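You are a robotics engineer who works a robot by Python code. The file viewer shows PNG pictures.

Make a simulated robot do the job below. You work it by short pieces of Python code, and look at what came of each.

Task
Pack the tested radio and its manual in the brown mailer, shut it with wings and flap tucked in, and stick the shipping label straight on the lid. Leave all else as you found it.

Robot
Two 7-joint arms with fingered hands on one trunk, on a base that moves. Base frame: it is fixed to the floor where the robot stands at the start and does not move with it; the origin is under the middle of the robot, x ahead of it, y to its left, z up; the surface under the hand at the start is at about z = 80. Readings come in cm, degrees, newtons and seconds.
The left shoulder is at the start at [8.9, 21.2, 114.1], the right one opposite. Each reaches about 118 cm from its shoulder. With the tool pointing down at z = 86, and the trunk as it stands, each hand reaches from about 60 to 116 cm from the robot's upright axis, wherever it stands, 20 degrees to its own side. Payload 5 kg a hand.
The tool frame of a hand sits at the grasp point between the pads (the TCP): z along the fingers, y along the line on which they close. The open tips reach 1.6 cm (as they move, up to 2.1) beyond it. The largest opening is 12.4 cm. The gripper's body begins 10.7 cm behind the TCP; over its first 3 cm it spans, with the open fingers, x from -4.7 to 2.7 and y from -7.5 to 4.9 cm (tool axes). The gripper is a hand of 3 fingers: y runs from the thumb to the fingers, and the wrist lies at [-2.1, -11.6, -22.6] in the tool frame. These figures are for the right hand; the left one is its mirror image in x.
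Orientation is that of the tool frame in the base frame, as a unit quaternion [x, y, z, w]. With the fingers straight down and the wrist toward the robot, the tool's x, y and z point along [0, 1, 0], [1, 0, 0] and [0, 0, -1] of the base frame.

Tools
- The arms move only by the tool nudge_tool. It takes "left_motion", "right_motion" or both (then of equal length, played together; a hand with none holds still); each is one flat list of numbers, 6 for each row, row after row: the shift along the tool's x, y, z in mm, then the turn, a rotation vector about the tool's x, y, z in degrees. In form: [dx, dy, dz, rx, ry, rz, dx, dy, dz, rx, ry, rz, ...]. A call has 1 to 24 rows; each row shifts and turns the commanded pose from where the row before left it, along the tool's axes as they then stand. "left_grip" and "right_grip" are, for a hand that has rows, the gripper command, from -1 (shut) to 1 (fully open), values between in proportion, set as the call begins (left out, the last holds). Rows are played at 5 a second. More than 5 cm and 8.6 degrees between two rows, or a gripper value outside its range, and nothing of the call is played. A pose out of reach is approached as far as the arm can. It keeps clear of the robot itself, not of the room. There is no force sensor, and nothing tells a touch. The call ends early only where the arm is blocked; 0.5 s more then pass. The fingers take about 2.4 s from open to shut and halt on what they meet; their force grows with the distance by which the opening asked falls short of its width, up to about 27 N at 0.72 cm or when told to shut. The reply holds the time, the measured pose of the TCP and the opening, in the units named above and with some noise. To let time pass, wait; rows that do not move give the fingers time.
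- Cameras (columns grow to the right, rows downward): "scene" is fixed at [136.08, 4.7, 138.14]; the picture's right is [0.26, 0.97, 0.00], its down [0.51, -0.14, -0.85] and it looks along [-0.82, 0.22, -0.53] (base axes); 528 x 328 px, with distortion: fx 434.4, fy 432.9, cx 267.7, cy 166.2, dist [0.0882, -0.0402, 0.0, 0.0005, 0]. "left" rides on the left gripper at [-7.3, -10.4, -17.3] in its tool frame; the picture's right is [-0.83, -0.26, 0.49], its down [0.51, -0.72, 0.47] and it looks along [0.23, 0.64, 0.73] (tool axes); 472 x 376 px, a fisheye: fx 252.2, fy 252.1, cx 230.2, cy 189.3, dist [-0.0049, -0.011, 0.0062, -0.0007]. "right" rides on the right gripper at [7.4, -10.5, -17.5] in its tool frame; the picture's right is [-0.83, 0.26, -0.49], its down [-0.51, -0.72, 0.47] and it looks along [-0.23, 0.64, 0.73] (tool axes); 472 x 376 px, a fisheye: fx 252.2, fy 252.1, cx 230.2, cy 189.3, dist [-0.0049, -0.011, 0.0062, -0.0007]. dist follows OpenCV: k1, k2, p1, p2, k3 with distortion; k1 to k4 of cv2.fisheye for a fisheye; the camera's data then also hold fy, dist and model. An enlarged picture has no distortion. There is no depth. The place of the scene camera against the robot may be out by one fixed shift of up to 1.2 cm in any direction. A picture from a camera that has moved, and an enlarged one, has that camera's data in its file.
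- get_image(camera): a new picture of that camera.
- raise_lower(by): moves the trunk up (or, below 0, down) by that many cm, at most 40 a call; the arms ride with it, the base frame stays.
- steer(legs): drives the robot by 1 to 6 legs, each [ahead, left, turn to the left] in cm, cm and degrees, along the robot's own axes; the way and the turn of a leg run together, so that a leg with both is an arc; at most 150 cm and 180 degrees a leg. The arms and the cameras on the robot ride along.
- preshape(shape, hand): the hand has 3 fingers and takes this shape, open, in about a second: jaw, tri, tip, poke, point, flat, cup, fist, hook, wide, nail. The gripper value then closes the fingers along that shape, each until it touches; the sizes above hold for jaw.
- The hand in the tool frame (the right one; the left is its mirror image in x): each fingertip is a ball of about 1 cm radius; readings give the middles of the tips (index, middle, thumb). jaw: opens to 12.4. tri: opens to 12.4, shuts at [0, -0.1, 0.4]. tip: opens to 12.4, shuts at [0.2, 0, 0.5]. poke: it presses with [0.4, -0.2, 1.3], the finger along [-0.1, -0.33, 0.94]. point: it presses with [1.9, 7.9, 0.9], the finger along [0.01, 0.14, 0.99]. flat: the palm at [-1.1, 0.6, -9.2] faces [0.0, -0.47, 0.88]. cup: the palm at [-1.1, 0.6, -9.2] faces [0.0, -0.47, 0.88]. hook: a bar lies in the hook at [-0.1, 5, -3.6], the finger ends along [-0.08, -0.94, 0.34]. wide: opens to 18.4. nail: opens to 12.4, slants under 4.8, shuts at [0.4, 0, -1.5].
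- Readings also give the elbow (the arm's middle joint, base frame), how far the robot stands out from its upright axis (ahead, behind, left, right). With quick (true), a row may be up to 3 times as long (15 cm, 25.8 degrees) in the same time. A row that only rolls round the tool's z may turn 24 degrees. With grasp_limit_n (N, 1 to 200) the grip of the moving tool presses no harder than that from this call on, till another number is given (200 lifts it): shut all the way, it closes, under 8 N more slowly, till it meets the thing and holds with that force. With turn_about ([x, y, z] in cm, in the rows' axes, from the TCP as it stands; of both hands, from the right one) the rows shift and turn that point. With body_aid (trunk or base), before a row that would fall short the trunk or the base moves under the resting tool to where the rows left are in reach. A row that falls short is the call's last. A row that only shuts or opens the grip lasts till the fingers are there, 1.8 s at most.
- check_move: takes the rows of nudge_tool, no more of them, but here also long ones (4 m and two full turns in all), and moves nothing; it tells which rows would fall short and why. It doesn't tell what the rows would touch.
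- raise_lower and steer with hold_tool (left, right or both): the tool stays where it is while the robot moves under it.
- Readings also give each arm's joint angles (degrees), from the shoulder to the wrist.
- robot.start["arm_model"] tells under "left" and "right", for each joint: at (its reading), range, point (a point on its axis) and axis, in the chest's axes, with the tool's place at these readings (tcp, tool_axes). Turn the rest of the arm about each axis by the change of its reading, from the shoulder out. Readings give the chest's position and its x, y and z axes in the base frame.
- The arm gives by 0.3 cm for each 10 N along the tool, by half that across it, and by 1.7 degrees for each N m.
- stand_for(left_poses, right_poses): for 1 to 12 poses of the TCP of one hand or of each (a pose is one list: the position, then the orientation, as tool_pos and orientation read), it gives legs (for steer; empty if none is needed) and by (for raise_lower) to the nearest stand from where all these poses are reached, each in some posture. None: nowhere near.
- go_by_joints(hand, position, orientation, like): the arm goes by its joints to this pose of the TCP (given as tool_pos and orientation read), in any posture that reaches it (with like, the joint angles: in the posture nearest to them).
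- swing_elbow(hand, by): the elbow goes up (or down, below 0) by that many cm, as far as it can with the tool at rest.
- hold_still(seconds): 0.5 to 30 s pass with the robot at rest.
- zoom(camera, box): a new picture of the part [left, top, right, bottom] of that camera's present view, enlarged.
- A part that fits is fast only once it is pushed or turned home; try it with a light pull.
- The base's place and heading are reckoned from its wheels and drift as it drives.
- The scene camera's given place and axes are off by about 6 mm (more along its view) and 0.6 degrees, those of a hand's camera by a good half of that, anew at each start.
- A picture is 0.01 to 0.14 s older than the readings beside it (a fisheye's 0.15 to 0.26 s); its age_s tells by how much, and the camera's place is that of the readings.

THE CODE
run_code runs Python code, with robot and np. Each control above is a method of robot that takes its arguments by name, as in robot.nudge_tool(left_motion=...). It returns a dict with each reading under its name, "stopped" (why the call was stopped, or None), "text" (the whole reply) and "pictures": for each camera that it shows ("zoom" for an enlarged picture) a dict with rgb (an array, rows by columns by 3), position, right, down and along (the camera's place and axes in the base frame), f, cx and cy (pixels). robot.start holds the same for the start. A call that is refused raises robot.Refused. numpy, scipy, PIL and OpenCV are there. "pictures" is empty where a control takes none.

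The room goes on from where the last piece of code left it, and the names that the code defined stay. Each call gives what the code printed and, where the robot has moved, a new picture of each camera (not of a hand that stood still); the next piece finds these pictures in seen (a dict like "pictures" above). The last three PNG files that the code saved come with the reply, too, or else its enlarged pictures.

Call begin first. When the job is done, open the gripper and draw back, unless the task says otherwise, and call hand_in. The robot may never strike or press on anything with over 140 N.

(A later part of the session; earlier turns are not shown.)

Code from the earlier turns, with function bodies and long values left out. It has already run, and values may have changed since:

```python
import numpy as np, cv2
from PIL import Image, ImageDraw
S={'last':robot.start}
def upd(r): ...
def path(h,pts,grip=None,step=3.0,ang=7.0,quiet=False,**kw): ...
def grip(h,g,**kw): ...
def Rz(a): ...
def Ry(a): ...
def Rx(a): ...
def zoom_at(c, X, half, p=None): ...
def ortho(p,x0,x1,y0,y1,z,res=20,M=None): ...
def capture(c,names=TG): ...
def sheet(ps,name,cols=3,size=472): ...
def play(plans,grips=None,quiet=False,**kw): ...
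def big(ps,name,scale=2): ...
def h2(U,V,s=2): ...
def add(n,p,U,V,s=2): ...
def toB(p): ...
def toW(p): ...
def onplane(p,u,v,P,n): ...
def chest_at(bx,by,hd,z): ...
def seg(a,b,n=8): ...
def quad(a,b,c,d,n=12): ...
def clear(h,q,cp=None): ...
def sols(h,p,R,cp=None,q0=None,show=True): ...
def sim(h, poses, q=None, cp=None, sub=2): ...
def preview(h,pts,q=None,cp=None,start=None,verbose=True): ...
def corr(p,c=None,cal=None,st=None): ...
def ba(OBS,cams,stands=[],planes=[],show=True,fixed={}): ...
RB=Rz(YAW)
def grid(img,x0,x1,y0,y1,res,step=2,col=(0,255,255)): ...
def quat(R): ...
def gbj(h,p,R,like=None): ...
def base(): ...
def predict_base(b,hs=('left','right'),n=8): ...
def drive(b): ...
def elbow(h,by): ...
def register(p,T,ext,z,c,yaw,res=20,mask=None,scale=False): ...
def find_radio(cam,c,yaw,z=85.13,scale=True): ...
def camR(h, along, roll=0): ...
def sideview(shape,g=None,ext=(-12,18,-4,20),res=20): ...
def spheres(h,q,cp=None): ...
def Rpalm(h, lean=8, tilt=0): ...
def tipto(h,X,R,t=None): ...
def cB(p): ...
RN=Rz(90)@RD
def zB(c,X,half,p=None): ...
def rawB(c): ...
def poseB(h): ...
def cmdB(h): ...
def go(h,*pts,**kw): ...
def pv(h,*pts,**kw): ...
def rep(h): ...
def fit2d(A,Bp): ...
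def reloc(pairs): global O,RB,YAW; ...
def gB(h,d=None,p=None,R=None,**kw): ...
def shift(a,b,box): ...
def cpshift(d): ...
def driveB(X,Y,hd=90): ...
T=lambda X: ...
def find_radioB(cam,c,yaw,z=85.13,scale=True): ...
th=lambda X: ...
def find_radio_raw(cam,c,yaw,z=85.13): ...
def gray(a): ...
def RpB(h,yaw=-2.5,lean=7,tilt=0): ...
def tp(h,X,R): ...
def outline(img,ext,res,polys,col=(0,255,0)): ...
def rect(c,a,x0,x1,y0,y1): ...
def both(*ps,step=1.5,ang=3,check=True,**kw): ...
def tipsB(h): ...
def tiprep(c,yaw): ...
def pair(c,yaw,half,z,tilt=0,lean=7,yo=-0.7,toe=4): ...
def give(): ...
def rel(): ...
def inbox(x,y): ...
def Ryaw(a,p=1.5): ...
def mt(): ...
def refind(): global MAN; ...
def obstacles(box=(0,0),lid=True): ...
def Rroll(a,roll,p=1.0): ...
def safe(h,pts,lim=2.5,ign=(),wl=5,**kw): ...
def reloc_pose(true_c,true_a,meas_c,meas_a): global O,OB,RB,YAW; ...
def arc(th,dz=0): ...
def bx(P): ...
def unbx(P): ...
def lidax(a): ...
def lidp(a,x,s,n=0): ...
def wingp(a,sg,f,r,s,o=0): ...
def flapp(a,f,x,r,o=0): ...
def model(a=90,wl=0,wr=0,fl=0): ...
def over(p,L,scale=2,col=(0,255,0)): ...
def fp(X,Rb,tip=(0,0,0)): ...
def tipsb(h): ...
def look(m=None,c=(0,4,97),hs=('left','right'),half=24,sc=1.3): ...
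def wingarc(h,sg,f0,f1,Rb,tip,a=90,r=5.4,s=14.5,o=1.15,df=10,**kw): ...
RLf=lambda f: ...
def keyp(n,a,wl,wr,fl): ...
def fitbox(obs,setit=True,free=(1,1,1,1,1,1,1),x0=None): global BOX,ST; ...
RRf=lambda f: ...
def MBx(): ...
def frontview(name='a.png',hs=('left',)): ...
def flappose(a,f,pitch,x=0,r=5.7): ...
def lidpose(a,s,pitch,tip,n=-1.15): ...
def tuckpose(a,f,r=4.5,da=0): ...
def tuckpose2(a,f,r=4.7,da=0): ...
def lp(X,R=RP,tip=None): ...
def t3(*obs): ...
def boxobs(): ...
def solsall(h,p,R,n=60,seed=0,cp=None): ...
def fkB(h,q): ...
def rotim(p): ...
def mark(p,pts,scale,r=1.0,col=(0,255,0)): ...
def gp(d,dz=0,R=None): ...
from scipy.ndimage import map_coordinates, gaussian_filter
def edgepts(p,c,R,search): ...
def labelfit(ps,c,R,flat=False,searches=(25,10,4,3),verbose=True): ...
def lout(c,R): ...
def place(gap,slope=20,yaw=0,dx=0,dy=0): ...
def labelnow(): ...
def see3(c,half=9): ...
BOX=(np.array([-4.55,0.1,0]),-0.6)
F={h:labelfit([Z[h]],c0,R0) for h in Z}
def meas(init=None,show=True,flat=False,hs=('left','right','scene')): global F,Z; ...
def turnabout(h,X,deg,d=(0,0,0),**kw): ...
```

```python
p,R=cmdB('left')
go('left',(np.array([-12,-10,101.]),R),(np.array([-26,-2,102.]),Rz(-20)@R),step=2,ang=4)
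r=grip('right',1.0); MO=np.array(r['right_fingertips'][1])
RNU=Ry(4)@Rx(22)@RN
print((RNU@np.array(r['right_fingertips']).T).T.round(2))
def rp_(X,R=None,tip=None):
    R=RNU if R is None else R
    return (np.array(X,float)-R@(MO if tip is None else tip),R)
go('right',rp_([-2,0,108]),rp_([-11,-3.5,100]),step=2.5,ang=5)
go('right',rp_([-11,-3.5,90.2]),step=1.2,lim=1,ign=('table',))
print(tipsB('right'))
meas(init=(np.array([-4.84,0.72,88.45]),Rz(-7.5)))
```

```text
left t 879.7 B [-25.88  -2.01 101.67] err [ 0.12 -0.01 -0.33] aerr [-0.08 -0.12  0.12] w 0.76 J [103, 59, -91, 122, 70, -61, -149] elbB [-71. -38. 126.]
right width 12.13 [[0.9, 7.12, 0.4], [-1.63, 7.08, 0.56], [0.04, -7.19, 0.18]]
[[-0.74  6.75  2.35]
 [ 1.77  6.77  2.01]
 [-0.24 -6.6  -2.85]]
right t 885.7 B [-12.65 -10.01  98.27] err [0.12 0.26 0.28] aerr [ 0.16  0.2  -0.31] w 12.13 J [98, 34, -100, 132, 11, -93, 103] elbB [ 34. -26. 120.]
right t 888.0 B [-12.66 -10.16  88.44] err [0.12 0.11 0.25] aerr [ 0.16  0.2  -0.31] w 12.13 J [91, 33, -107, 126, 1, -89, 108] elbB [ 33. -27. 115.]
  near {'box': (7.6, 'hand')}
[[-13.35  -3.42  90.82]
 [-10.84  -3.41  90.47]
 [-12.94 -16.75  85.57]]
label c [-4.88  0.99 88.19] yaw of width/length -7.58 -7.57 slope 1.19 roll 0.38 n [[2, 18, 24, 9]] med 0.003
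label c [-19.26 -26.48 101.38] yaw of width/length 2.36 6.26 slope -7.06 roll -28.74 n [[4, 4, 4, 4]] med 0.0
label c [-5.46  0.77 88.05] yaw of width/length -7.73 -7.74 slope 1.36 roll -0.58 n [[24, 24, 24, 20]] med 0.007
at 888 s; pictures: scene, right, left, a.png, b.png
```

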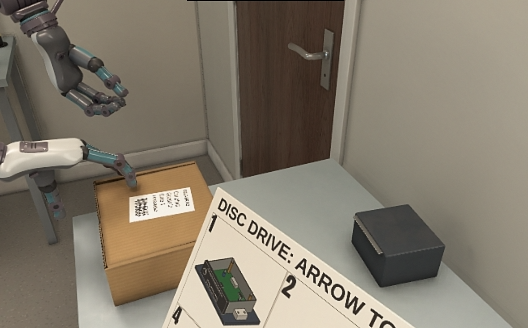

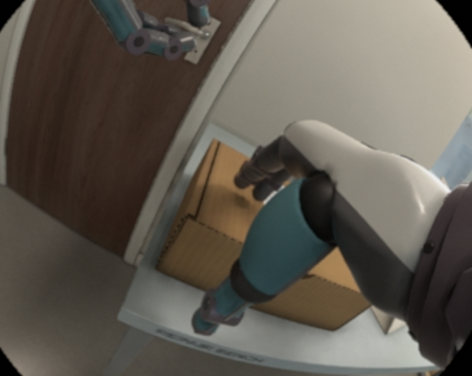

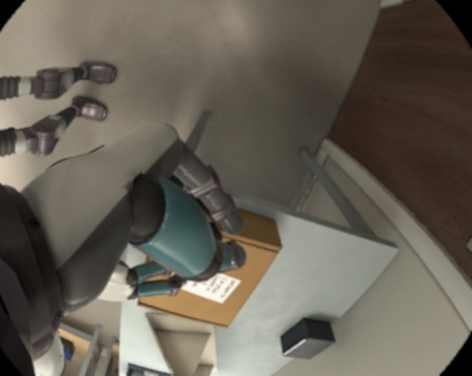

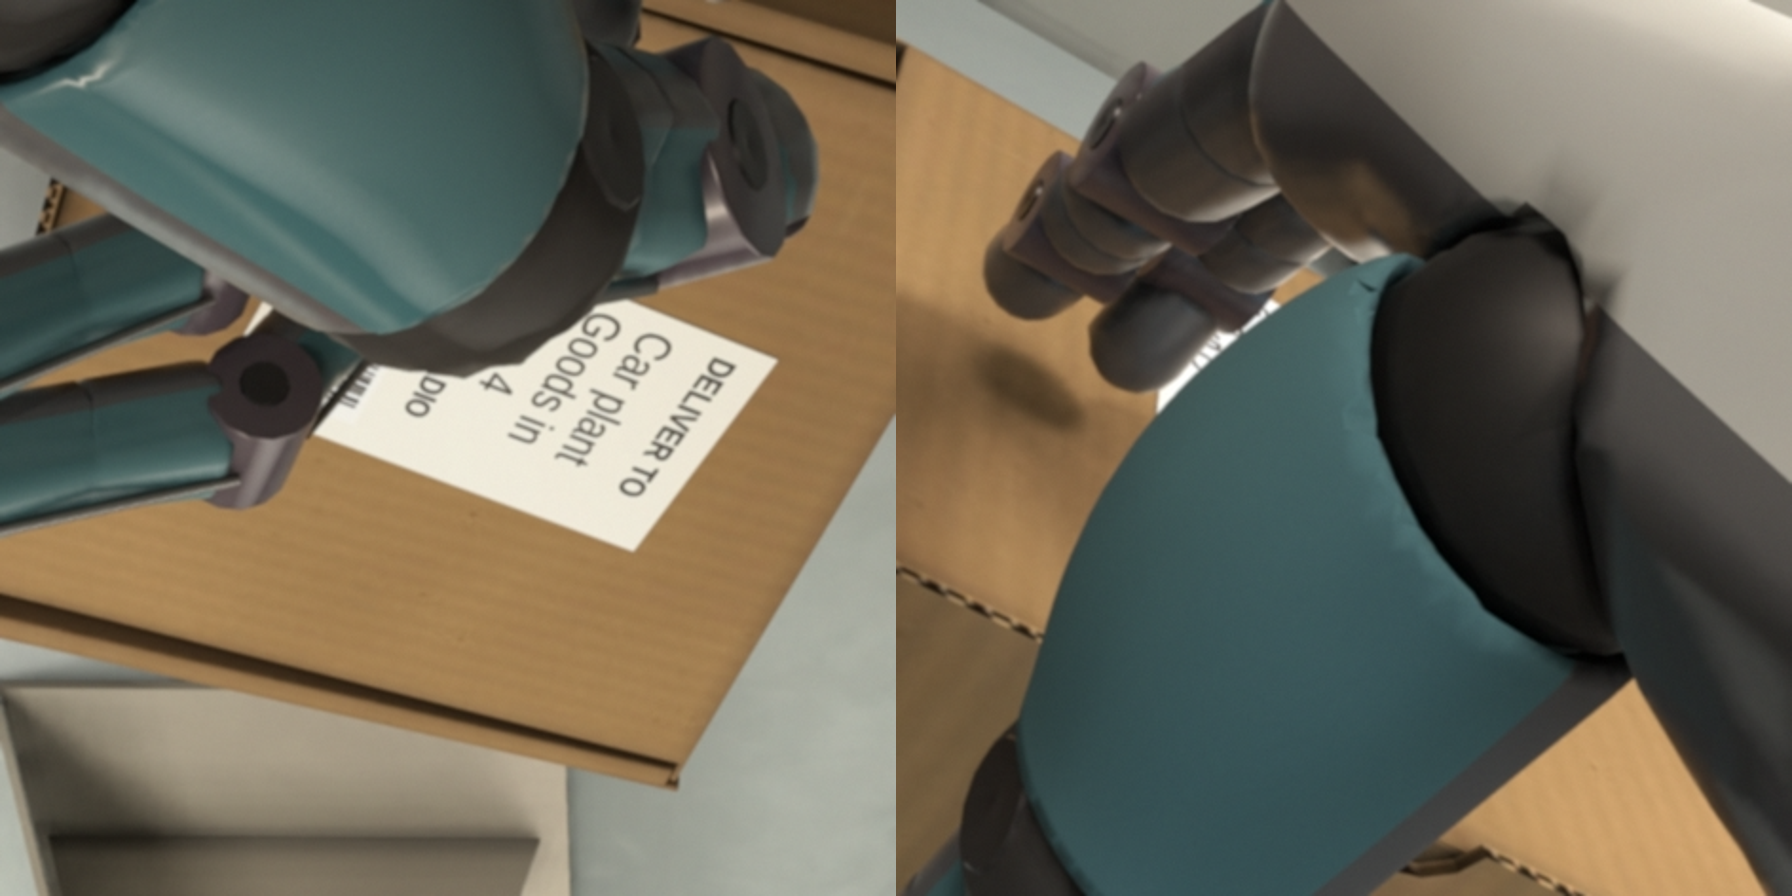

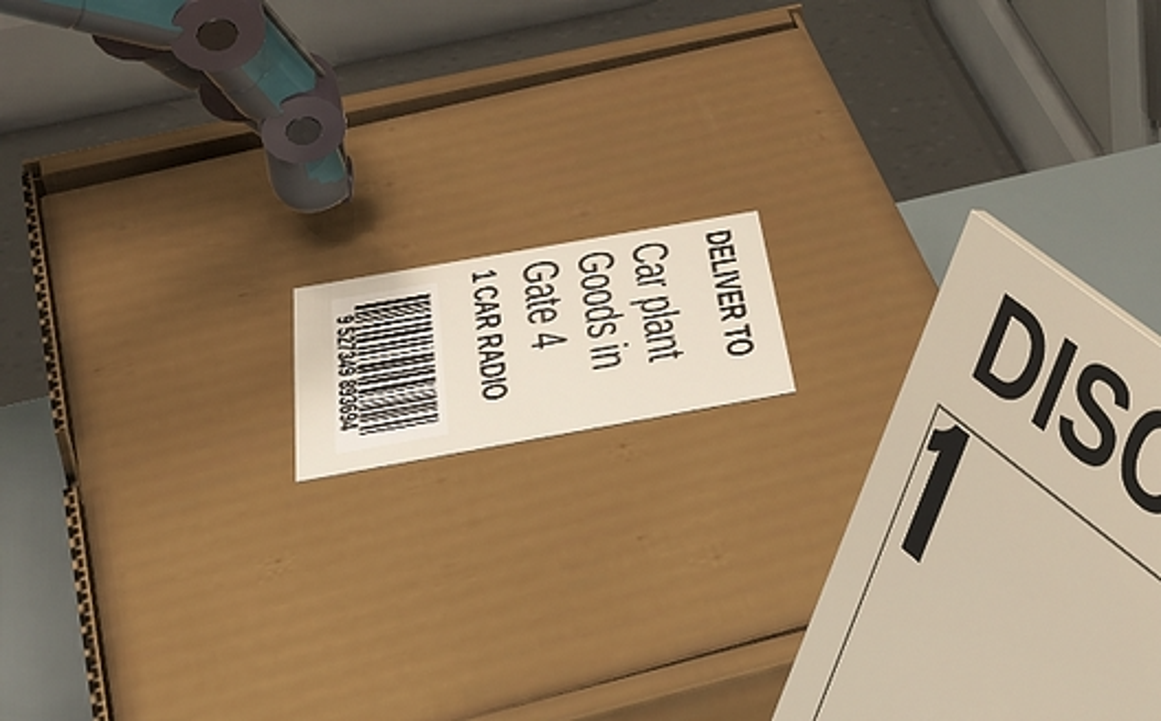

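```python
ims=[]
for z in [89.7,89.45,89.3,89.15]:
    p,R=rp_([-11,-3.5,z]); gB('right',p=p,R=R,step=0.15,quiet=True)
    t=tipsB('right')[1]; print(z,t.round(2),(poseB('right')[0]-cmdB('right')[0]).round(2),S['last']['right_fingertips'][1])
    ims.append(zB('scene',[-10.5,-3.5,89],2.5))
big(ims[:2],'a.png',1.6); big(ims[2:],'b.png',1.6)
```

```text
89.7 [-10.84  -3.37  89.77] [0.11 0.14 0.05] [-1.63, 7.08, 0.56]
89.45 [-10.96  -3.37  89.56] [-0.01  0.15  0.07] [-1.63, 7.08, 0.56]
89.3 [-10.94  -3.4   89.39] [0.02 0.12 0.05] [-1.63, 7.08, 0.56]
89.15 [-10.93  -3.41  89.3 ] [0.03 0.11 0.11] [-1.63, 7.08, 0.56]
at 891 s; pictures: scene, right, a.png, b.png
```

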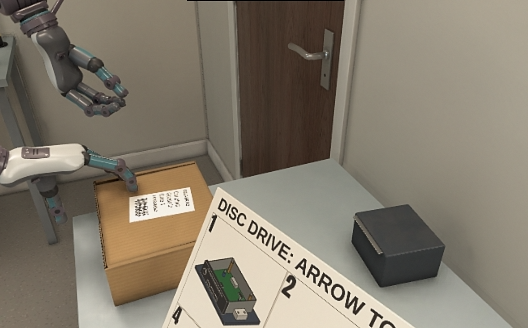

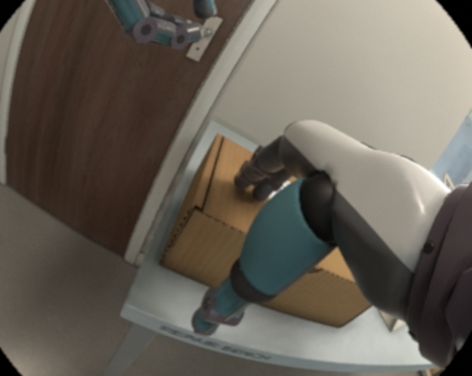

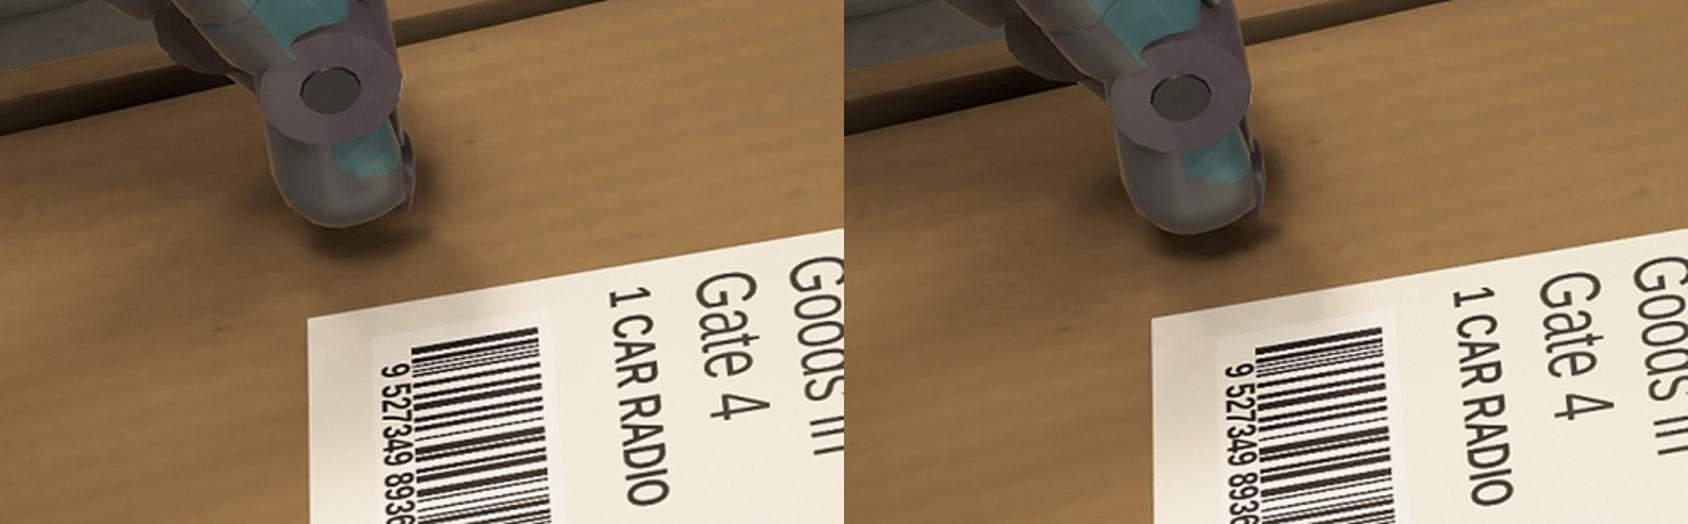

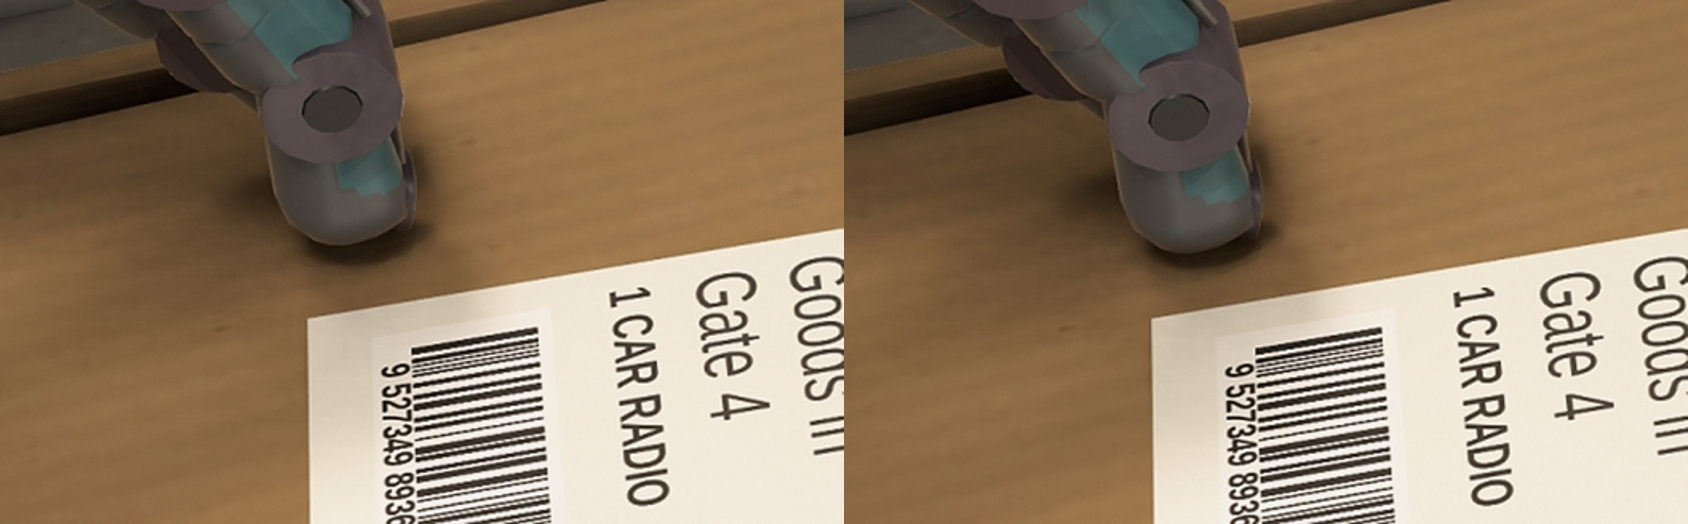

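```python
ims=[ims[-1]]
for z in [89.02,88.9]:
    p,R=rp_([-11,-3.5,z]); gB('right',p=p,R=R,step=0.15,quiet=True)
    t=tipsB('right')[1]; print(z,t.round(2),(poseB('right')[0]-cmdB('right')[0]).round(2),S['last']['right_fingertips'][1])
    ims.append(zB('scene',[-10.5,-3.5,89],2.5))
big([np.array(i['rgb'])[:260,100:380] for i in ims],'a.png',2.2)
```

```text
89.02 [-10.9   -3.45  89.16] [0.06 0.07 0.1 ] [-1.63, 7.08, 0.56]
88.9 [-10.87  -3.34  89.28] [0.05 0.07 0.17] [-1.65, 7.25, 0.46]
at 892 s; pictures: scene, a.png
```

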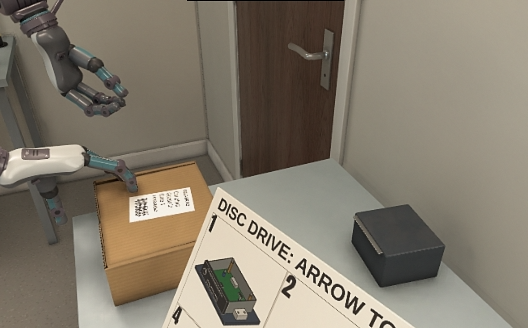

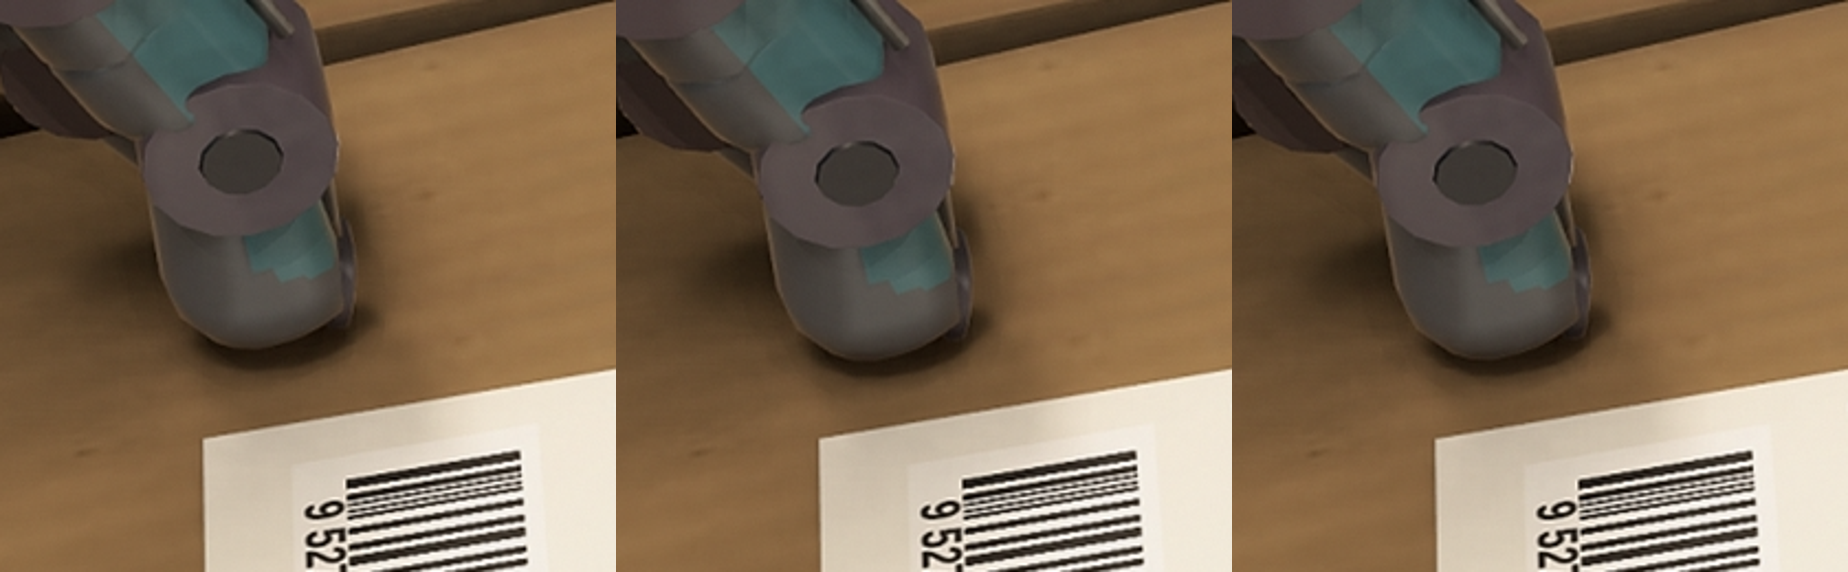

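```python
LS=(np.array([-5.46,0.77,88.05]),F['scene'][1])
def lab(show=True):
    global LS
    z=zB('scene',LS[0],9); LS=labelfit([z],*LS,flat=True)
    if show: big([over(z,lout(*LS),2.2)],'b.png',1)
    return np.degrees(np.arctan2(LS[1][1,0],LS[1][0,0]))
for x in [-10.0,-9.6,-9.2]:
    p,R=rp_([x,-3.5,88.9]); gB('right',p=p,R=R,step=0.1,quiet=True); print(x,tipsB('right')[1].round(2)); lab()
```

```text
-10.0 [-10.02  -3.59  89.25]
label c [-5.46  0.77 88.05] yaw of width/length -7.64 -7.65 slope 1.36 roll -0.58 n [[17, 24, 24, 19]] med 0.013
-9.6 [-9.65 -3.41 89.21]
label c [-5.35  0.75 88.05] yaw of width/length -6.96 -6.97 slope 1.36 roll -0.58 n [[17, 24, 24, 19]] med 0.011
-9.2 [-9.43 -3.42 89.28]
label c [-5.23  0.74 88.05] yaw of width/length -6.28 -6.29 slope 1.36 roll -0.58 n [[19, 24, 24, 19]] med 0.013
at 896 s; pictures: scene, right, b.png
```

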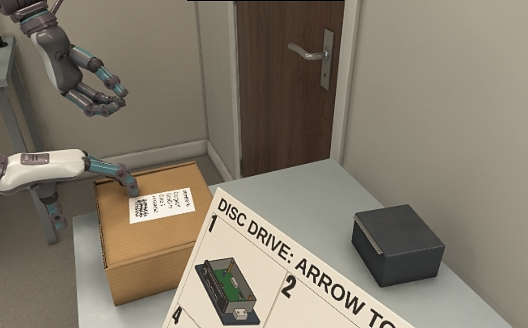

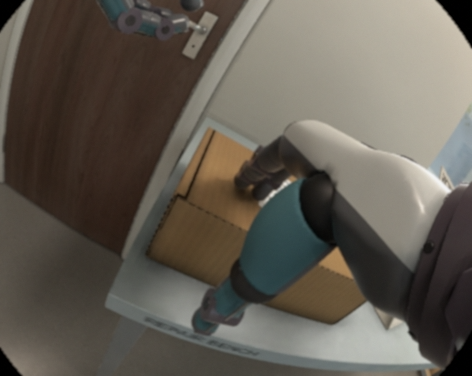

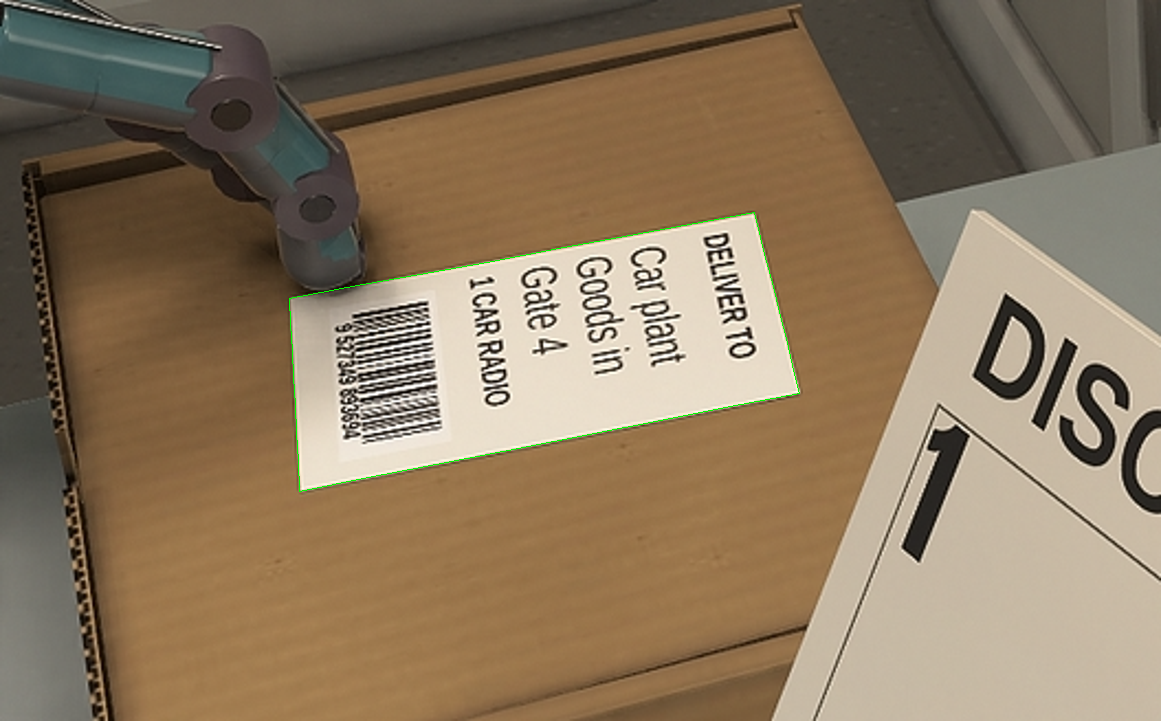

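```python
x=-9.2; y=-6.3
for k in range(12):
    if y>-1.25: break
    x+=float(np.clip((-0.9-y)/3.3*0.7,0.08,0.4))
    p,R=rp_([x,-3.5,88.9]); gB('right',p=p,R=R,step=0.1,quiet=True); print(round(x,2),tipsB('right')[1].round(2)); y=lab()
```

```text
-8.8 [-8.7  -3.37 89.34]
label c [-4.77  0.68 88.05] yaw of width/length -3.50 -3.51 slope 1.36 roll -0.58 n [[19, 24, 24, 18]] med 0.013
-8.4 [-8.45 -3.62 89.41]
label c [-4.68  0.67 88.05] yaw of width/length -3.02 -3.03 slope 1.36 roll -0.58 n [[20, 24, 24, 18]] med 0.013
-8.0 [-8.04 -3.49 89.25]
label c [-4.68  0.68 88.05] yaw of width/length -3.02 -3.03 slope 1.36 roll -0.58 n [[19, 24, 24, 18]] med 0.002
-7.6 [-7.61 -3.48 89.36]
label c [-4.67  0.68 88.05] yaw of width/length -2.99 -3.00 slope 1.36 roll -0.58 n [[17, 24, 24, 18]] med 0.001
-7.2 [-7.28 -3.49 89.22]
label c [-4.67  0.68 88.05] yaw of width/length -2.98 -3.00 slope 1.36 roll -0.58 n [[17, 24, 24, 18]] med 0.002
-6.8 [-6.78 -3.45 89.21]
label c [-4.67  0.68 88.05] yaw of width/length -2.97 -2.98 slope 1.36 roll -0.58 n [[16, 24, 24, 18]] med 0.002
-6.4 [-6.47 -3.47 89.22]
label c [-4.67  0.68 88.05] yaw of width/length -2.93 -2.94 slope 1.36 roll -0.58 n [[14, 24, 24, 18]] med 0.002
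-6.0 [-5.98 -3.57 89.26]
label c [-4.67  0.68 88.05] yaw of width/length -2.93 -2.94 slope 1.36 roll -0.58 n [[12, 24, 24, 18]] med 0.002
-5.6 [-5.62 -3.49 89.27]
label c [-4.67  0.68 88.05] yaw of width/length -2.94 -2.95 slope 1.36 roll -0.58 n [[12, 24, 24, 18]] med 0.002
-5.2 [-5.17 -3.74 89.37]
label c [-4.67  0.68 88.05] yaw of width/length -2.95 -2.96 slope 1.36 roll -0.58 n [[10, 24, 24, 19]] med 0.003
-4.8 [-4.85 -3.75 89.27]
label c [-4.67  0.68 88.05] yaw of width/length -2.95 -2.96 slope 1.36 roll -0.58 n [[9, 24, 24, 19]] med 0.003
-4.4 [-4.25 -3.56 89.18]
label c [-4.67  0.68 88.05] yaw of width/length -2.90 -2.91 slope 1.36 roll -0.58 n [[9, 24, 24, 19]] med 0.013
at 910 s; pictures: scene, right, b.png
```

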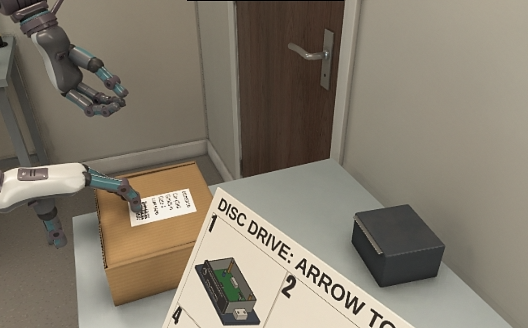

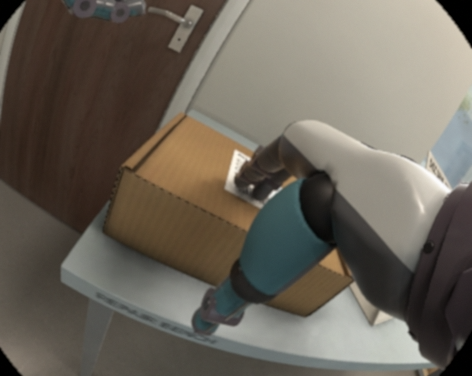

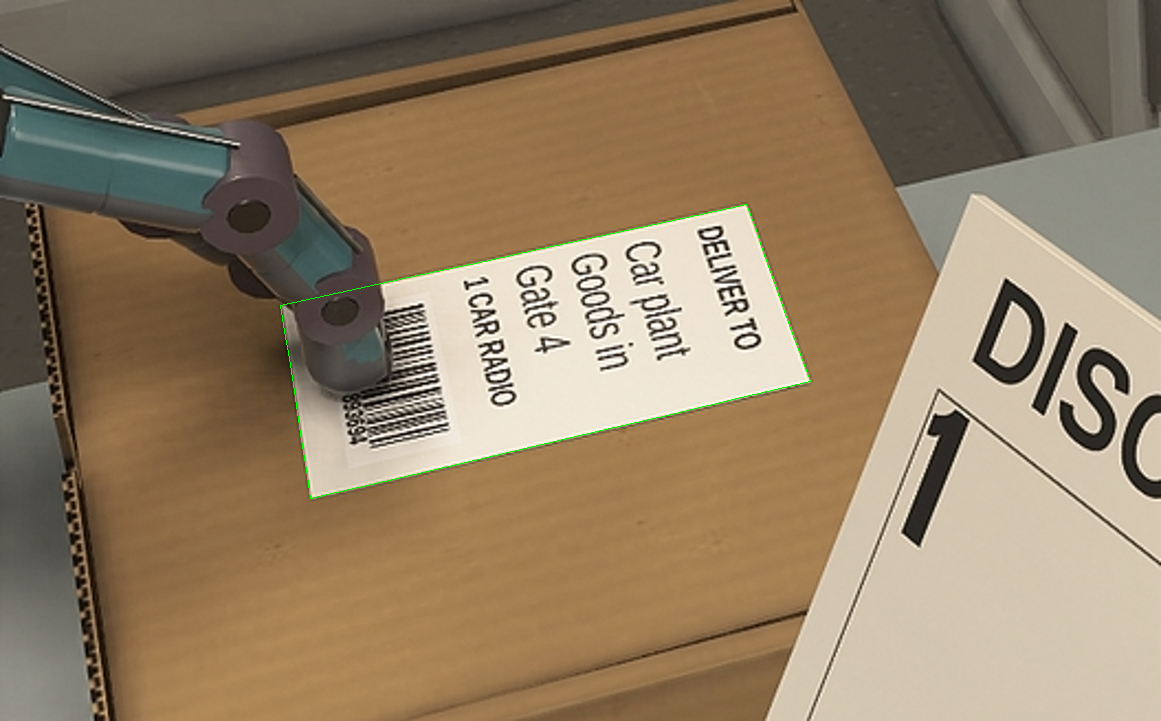

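```python
gB('right',d=[0,0,3],step=0.6,quiet=True)
go('right',rp_([-4,-3,102]),(np.array([3.0,10.5,103.]),RN),step=2.5,ang=5)
def lidlines(z,zz=88.4,res=40):
    x0,x1,y0,y1=-20,11,-13,13
    im=ortho(z,x0,x1,y0,y1,zz,res); g=gaussian_filter(im.astype(float).mean(2),1.5); out={}
    for nm,xc in [('L',BOX[0][0]-11.75),('R',BOX[0][0]+11.75)]:
        P=[]
        for yy in np.arange(-8,8.1,0.5):
            row=g[int((y1-yy)*res)]; i0=int((xc-0.9-x0)*res); i=i0+np.argmin(row[i0:i0+int(1.8*res)]); P.append((yy,x0+i/res))
        P=np.array(P); k=np.polyfit(P[:,0],P[:,1],1); out[nm]=(round(-np.degrees(np.arctan(k[0])),2),round(k[1],2),round(np.std(P[:,1]-np.polyval(k,P[:,0])),3))
    P=[]; b=gaussian_filter(im[...,2].astype(float)-im[...,0],1.5)
    for xx in np.arange(-14,5.1,0.5):
        col=b[:,int((xx-x0)*res)]; i0=int((y1-11.5)*res); i=i0+np.argmin(np.gradient(col)[i0:i0+3*res]); P.append((xx,y1-i/res))
    P=np.array(P); k=np.polyfit(P[:,0],P[:,1],1); out['B']=(round(np.degrees(np.arctan(k[0])),2),round(np.polyval(k,BOX[0][0]),2),round(np.std(P[:,1]-np.polyval(k,P[:,0])),3))
    return out,grid(im,x0,x1,y0,y1,res)
zr=zB('right',bx([0,0,88.4]),15); print(zr['position'])
o,im=lidlines(zr); print(o); Image.fromarray(im).save('a.png')
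zr2=zB('right',bx([0,0,88.4]),8); c,R=labelfit([zr2],np.array([-4.2,0.7,88.3]),Rz(-2.8)@Rx(1.2)); labelfit([zr2],np.array([-4.2,0.7,88.4]),Rz(-2.8)@Rx(1.2),flat=True)
```

```text
right t 915.0 B [  3.06  10.41 103.19] err [ 0.06 -0.09  0.19] aerr [0.24 0.1  0.11] w 12.16 J [112, 43, -98, 100, 56, -65, 66] elbB [ 40. -28. 131.]
[ -4.35  -0.16 120.83]
{'L': (np.float64(-0.05), np.float64(-16.7), np.float64(0.01)), 'R': (np.float64(-2.29), np.float64(7.23), np.float64(0.162)), 'B': (np.float64(-0.84), np.float64(10.29), np.float64(0.034))}
label c [-4.43  0.84 88.5 ] yaw of width/length -3.21 -3.19 slope -3.56 roll -0.23 n [[24, 24, 24, 24]] med 0.013
label c [-4.47  0.77 88.4 ] yaw of width/length -3.21 -3.21 slope 1.20 roll 0.00 n [[24, 24, 24, 24]] med 0.02
at 915 s; pictures: scene, right, a.png
```

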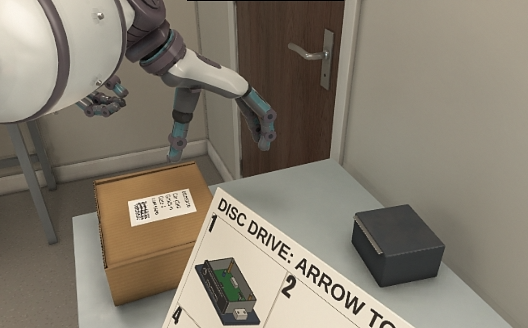

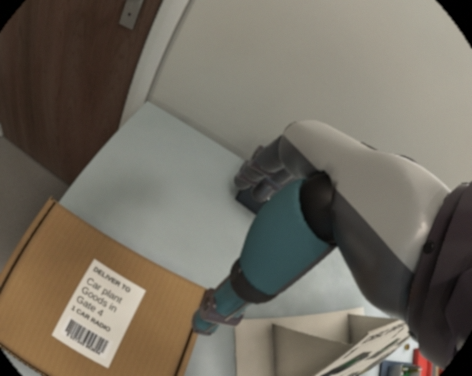

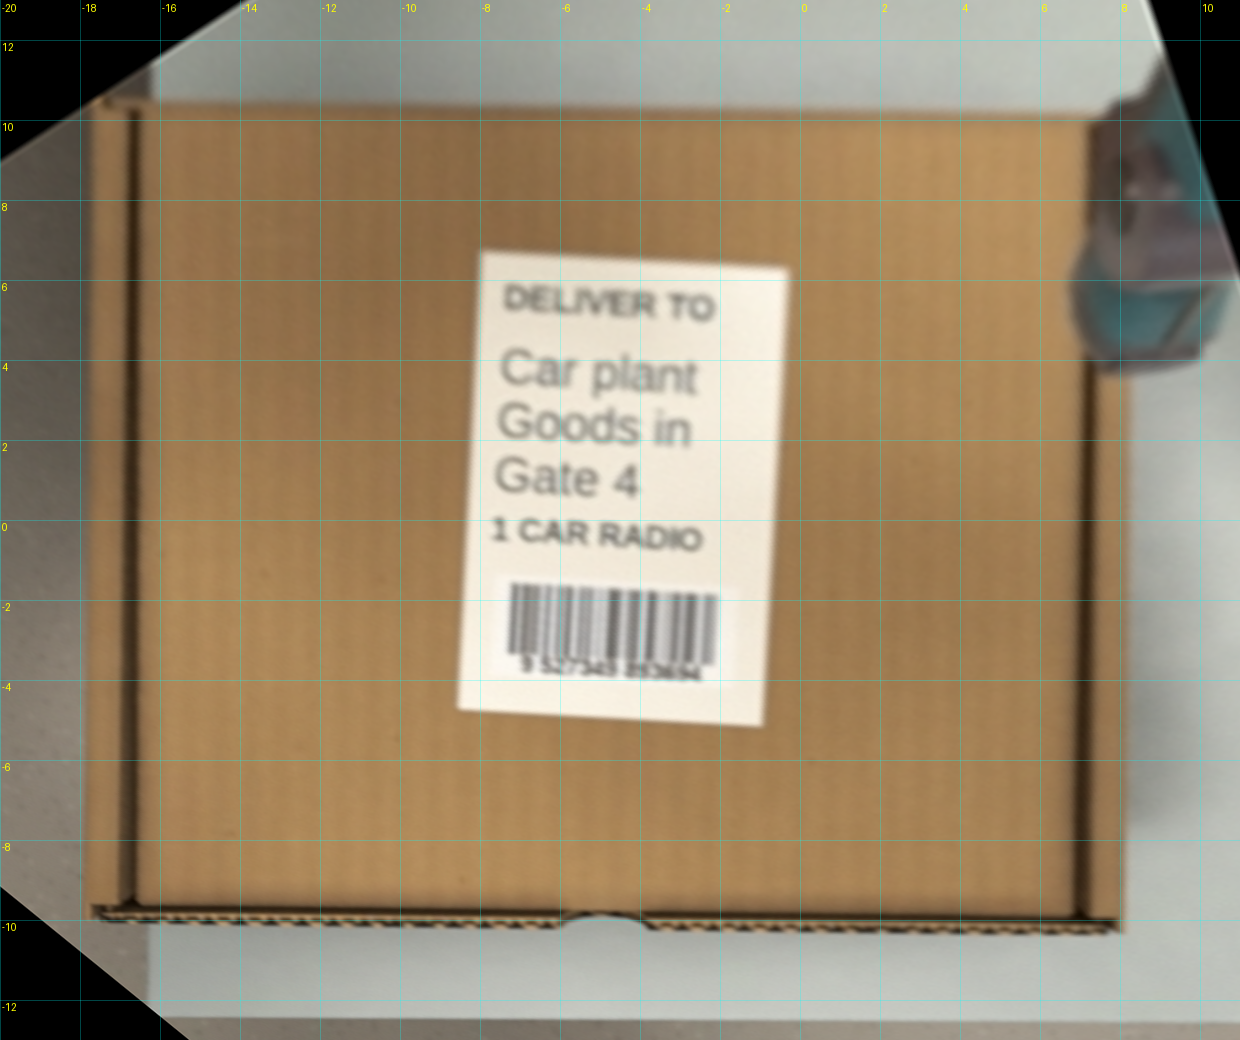

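```python
go('right',rp_([-10.2,-3.8,97]),step=2.5,ang=5)
go('right',rp_([-10.2,-3.8,90.0]),step=1.2,lim=1,ign=('table',))
p,R=rp_([-10.2,-3.8,88.85]); gB('right',p=p,R=R,step=0.15); y0=lab()
for x in [-9.4,-9.1,-8.85,-8.6,-8.4]:
    p,R=rp_([x,-3.8,88.85]); gB('right',p=p,R=R,step=0.1,quiet=True); print(round(x,2),tipsB('right')[1].round(2)); y=lab()
    if y>-1.0: break
```

```text
right t 917.7 B [-11.73 -10.63  95.25] err [ 0.24 -0.05  0.26] aerr [ 0.29  0.08 -0.33] w 12.16 J [97, 35, -105, 131, 8, -92, 106] elbB [ 35. -26. 120.]
right t 920.0 B [-11.96 -10.69  88.19] err [ 0.02 -0.11  0.2 ] aerr [ 0.16  0.07 -0.22] w 12.16 J [93, 34, -109, 126, 1, -89, 109] elbB [ 34. -27. 116.]
  near {'box': (7.7, 'hand')}
right t 921.9 B [-11.89 -10.71  87.07] err [ 0.09 -0.13  0.23] aerr [ 0.16  0.07 -0.22] w 12.16 J [92, 34, -109, 126, 0, -88, 109] elbB [ 34. -27. 116.]
label c [-4.67  0.68 88.05] yaw of width/length -3.00 -3.02 slope 1.36 roll -0.58 n [[20, 24, 24, 20]] med 0.001
-9.4 [-9.31 -4.03 89.3 ]
label c [-4.67  0.68 88.05] yaw of width/length -2.99 -3.01 slope 1.36 roll -0.58 n [[18, 24, 24, 20]] med 0.013
-9.1 [-9.04 -4.09 89.19]
label c [-4.67  0.68 88.05] yaw of width/length -2.98 -3.00 slope 1.36 roll -0.58 n [[17, 24, 24, 20]] med 0.002
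-8.85 [-8.82 -4.15 89.26]
label c [-4.68  0.68 88.05] yaw of width/length -2.99 -3.01 slope 1.36 roll -0.58 n [[17, 24, 24, 20]] med 0.0
-8.6 [-8.52 -4.1  89.34]
label c [-4.67  0.68 88.05] yaw of width/length -2.99 -3.01 slope 1.36 roll -0.58 n [[16, 24, 24, 20]] med 0.0
-8.4 [-8.37 -4.11 89.32]
label c [-4.67  0.68 88.05] yaw of width/length -2.97 -2.99 slope 1.36 roll -0.58 n [[15, 24, 24, 19]] med 0.003
at 927 s; pictures: scene, right, b.png
```

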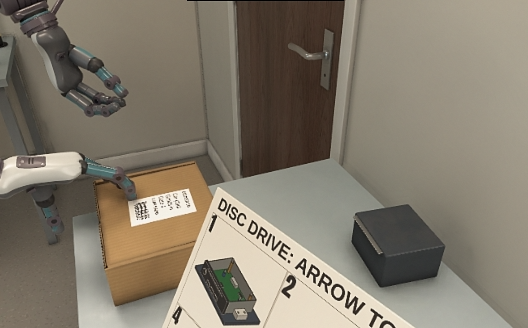

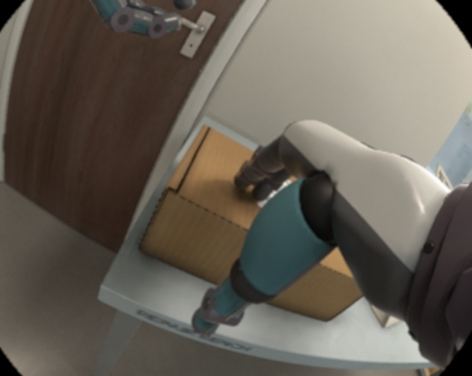

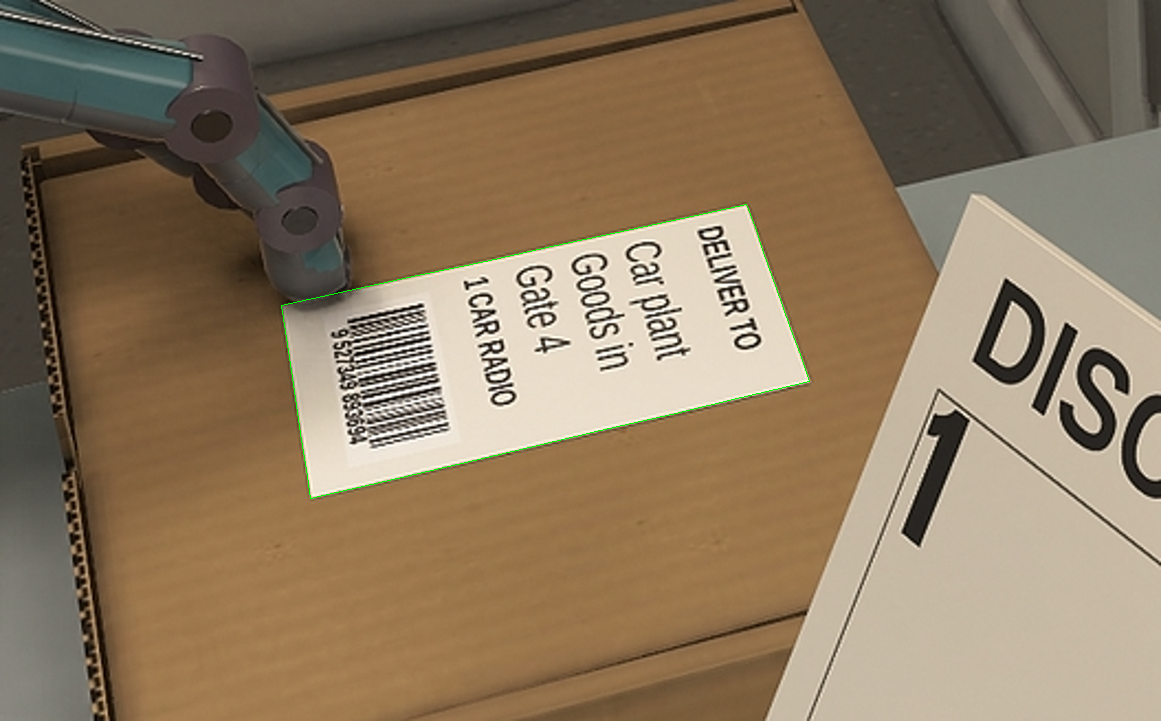

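```python
gB('right',d=[0,0,5],step=0.8,quiet=True)
FM=np.mean(np.array(S['last']['right_fingertips'][:2]),0)
RPr=Rz(8)@Rx(-4)@RN
LCn=np.array([-4.45,0.7,0]); Q=Rz(-3.1)
spots=[(-1.7,-4.4),(1.7,-4.4),(1.7,-1.5),(-1.7,-1.5),(-1.7,1.5),(1.7,1.5),(1.7,4.4),(-1.7,4.4),(0,0)]
def spot(i,h):
    X=LCn+Q@np.array([*spots[i],0]); X[2]=89.27+0.023*(X[1]+3.5)+h
    return rp_(X,RPr,FM)
pv('right',rp_([-6,-3,96],RPr,FM),*[spot(i,0) for i in range(len(spots))])
go('right',rp_([-6,-3,96],RPr,FM),spot(0,1.2),step=1.5,ang=4,lim=1,ign=('table',))
p,R=spot(0,-0.6); gB('right',p=p,R=R,step=0.25); print(tipsB('right'),S['last']['right_fingertips'])
lab()
```

```text
end q [ 105.   43. -104.  118.   43.  -67.   80.] elb [119. -21. 125.] maxerr 0.03 {'sign': (16.2, 'fore'), 'handle': (53.2, 'hand'), 'sill': (72.8, 'fore'), 'fixture': (39.1, 'elb'), 'box': (9.2, 'hand'), 'wall': (47.6, 'hand'), 'table': (17.2, 'hand')}
right t 931.5 B [ -5.58 -10.91  91.6 ] err [ 0.16 -0.27  0.18] aerr [ 0.18  0.   -0.15] w 12.16 J [104, 43, -104, 124, 42, -72, 85] elbB [ 40. -29. 125.]
right t 933.4 B [ -5.65 -10.78  90.26] err [ 0.09 -0.15  0.64] aerr [ 0.86  0.   -0.03] w 12.11 J [104, 42, -105, 124, 39, -71, 86] elbB [ 40. -29. 125.]
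[[ -7.52  -3.89  89.47]
 [ -5.14  -3.6   89.41]
 [ -4.69 -17.91  90.47]] [[0.9, 7.12, 0.4], [-1.5, 7.08, 0.47], [0.04, -7.19, 0.18]]
label c [-4.67  0.68 88.05] yaw of width/length -2.90 -2.91 slope 1.36 roll -0.58 n [[10, 24, 24, 16]] med 0.0
at 933 s; pictures: scene, right, b.png
```

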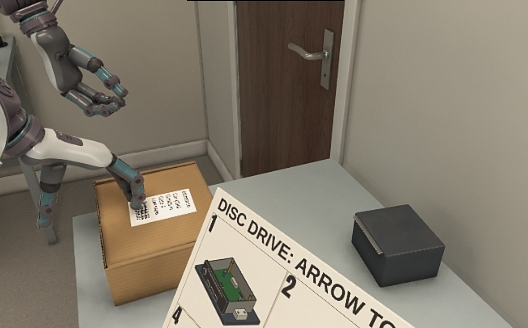

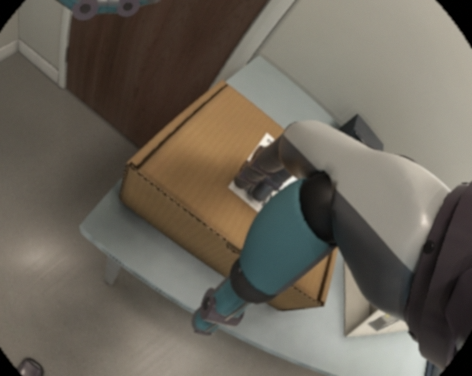

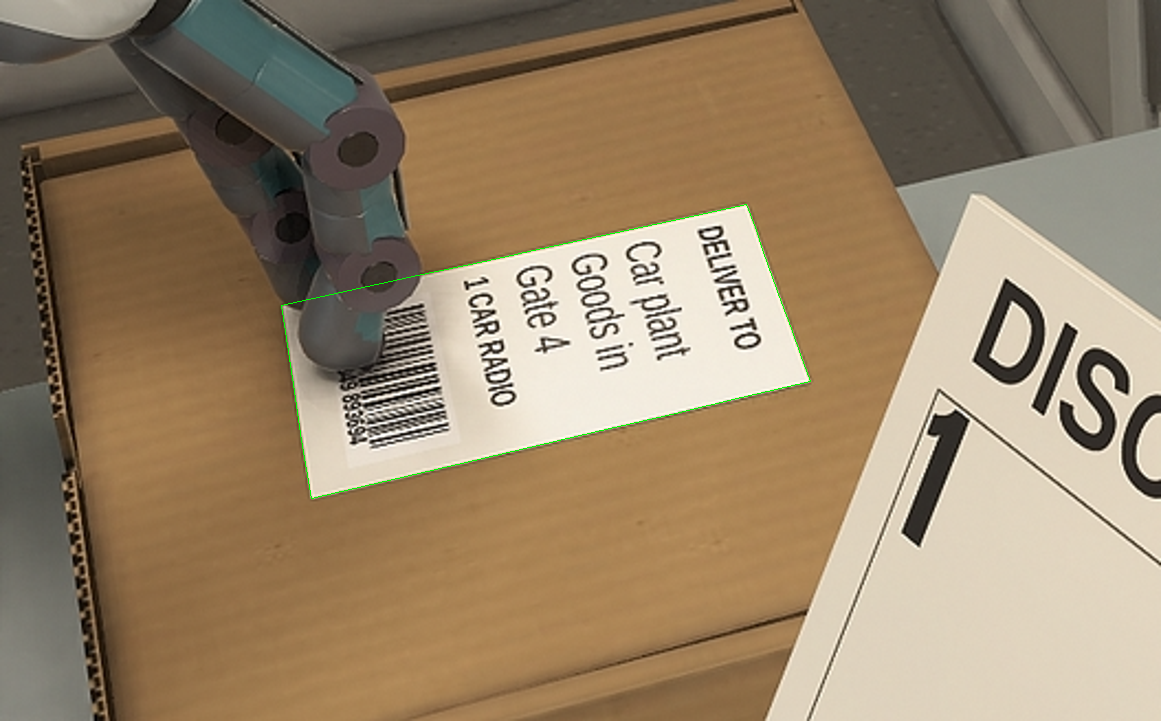

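```python
for i in range(1,len(spots)):
    ps=[spot(i-1,0.9),spot(i,0.9)]
    path('right',[(toW(p),RB@R) for p,R in ps],step=0.8,quiet=True)
    p,R=spot(i,-0.55); gB('right',p=p,R=R,step=0.3,quiet=True)
    upd(robot.hold_still(seconds=0.6))
    print(i,(poseB('right')[0]-cmdB('right')[0]).round(2),tipsB('right')[:,2].round(2))
gB('right',d=[0,0,4],step=0.8,quiet=True)
go('right',(np.array([4.0,10.5,106.]),RN),step=2.5,ang=5)
lab()
```

```text
1 [-0.02 -0.17  0.44] [89.29 89.22 90.33]
2 [-0.07 -0.14  0.61] [89.55 89.44 90.55]
3 [ 0.07 -0.12  0.61] [89.55 89.5  90.55]
4 [-0.05 -0.15  0.64] [89.66 89.57 90.65]
5 [ 0.15 -0.08  0.62] [89.61 89.5  90.65]
6 [ 0.08 -0.09  0.58] [89.68 89.53 90.65]
7 [-0.01 -0.16  0.56] [89.63 89.53 90.65]
8 [-0.06 -0.08  0.66] [89.67 89.54 90.61]
right t 967.1 B [  4.23  10.2  106.38] err [ 0.23 -0.3   0.38] aerr [-0.11  0.01 -0.  ] w 12.18 J [116, 44, -98, 100, 60, -66, 64] elbB [ 41. -29. 133.]
label c [-4.68  0.69 88.05] yaw of width/length -3.02 -3.04 slope 1.36 roll -0.58 n [[24, 24, 24, 24]] med 0.012
at 967 s; pictures: scene, right, b.png
```

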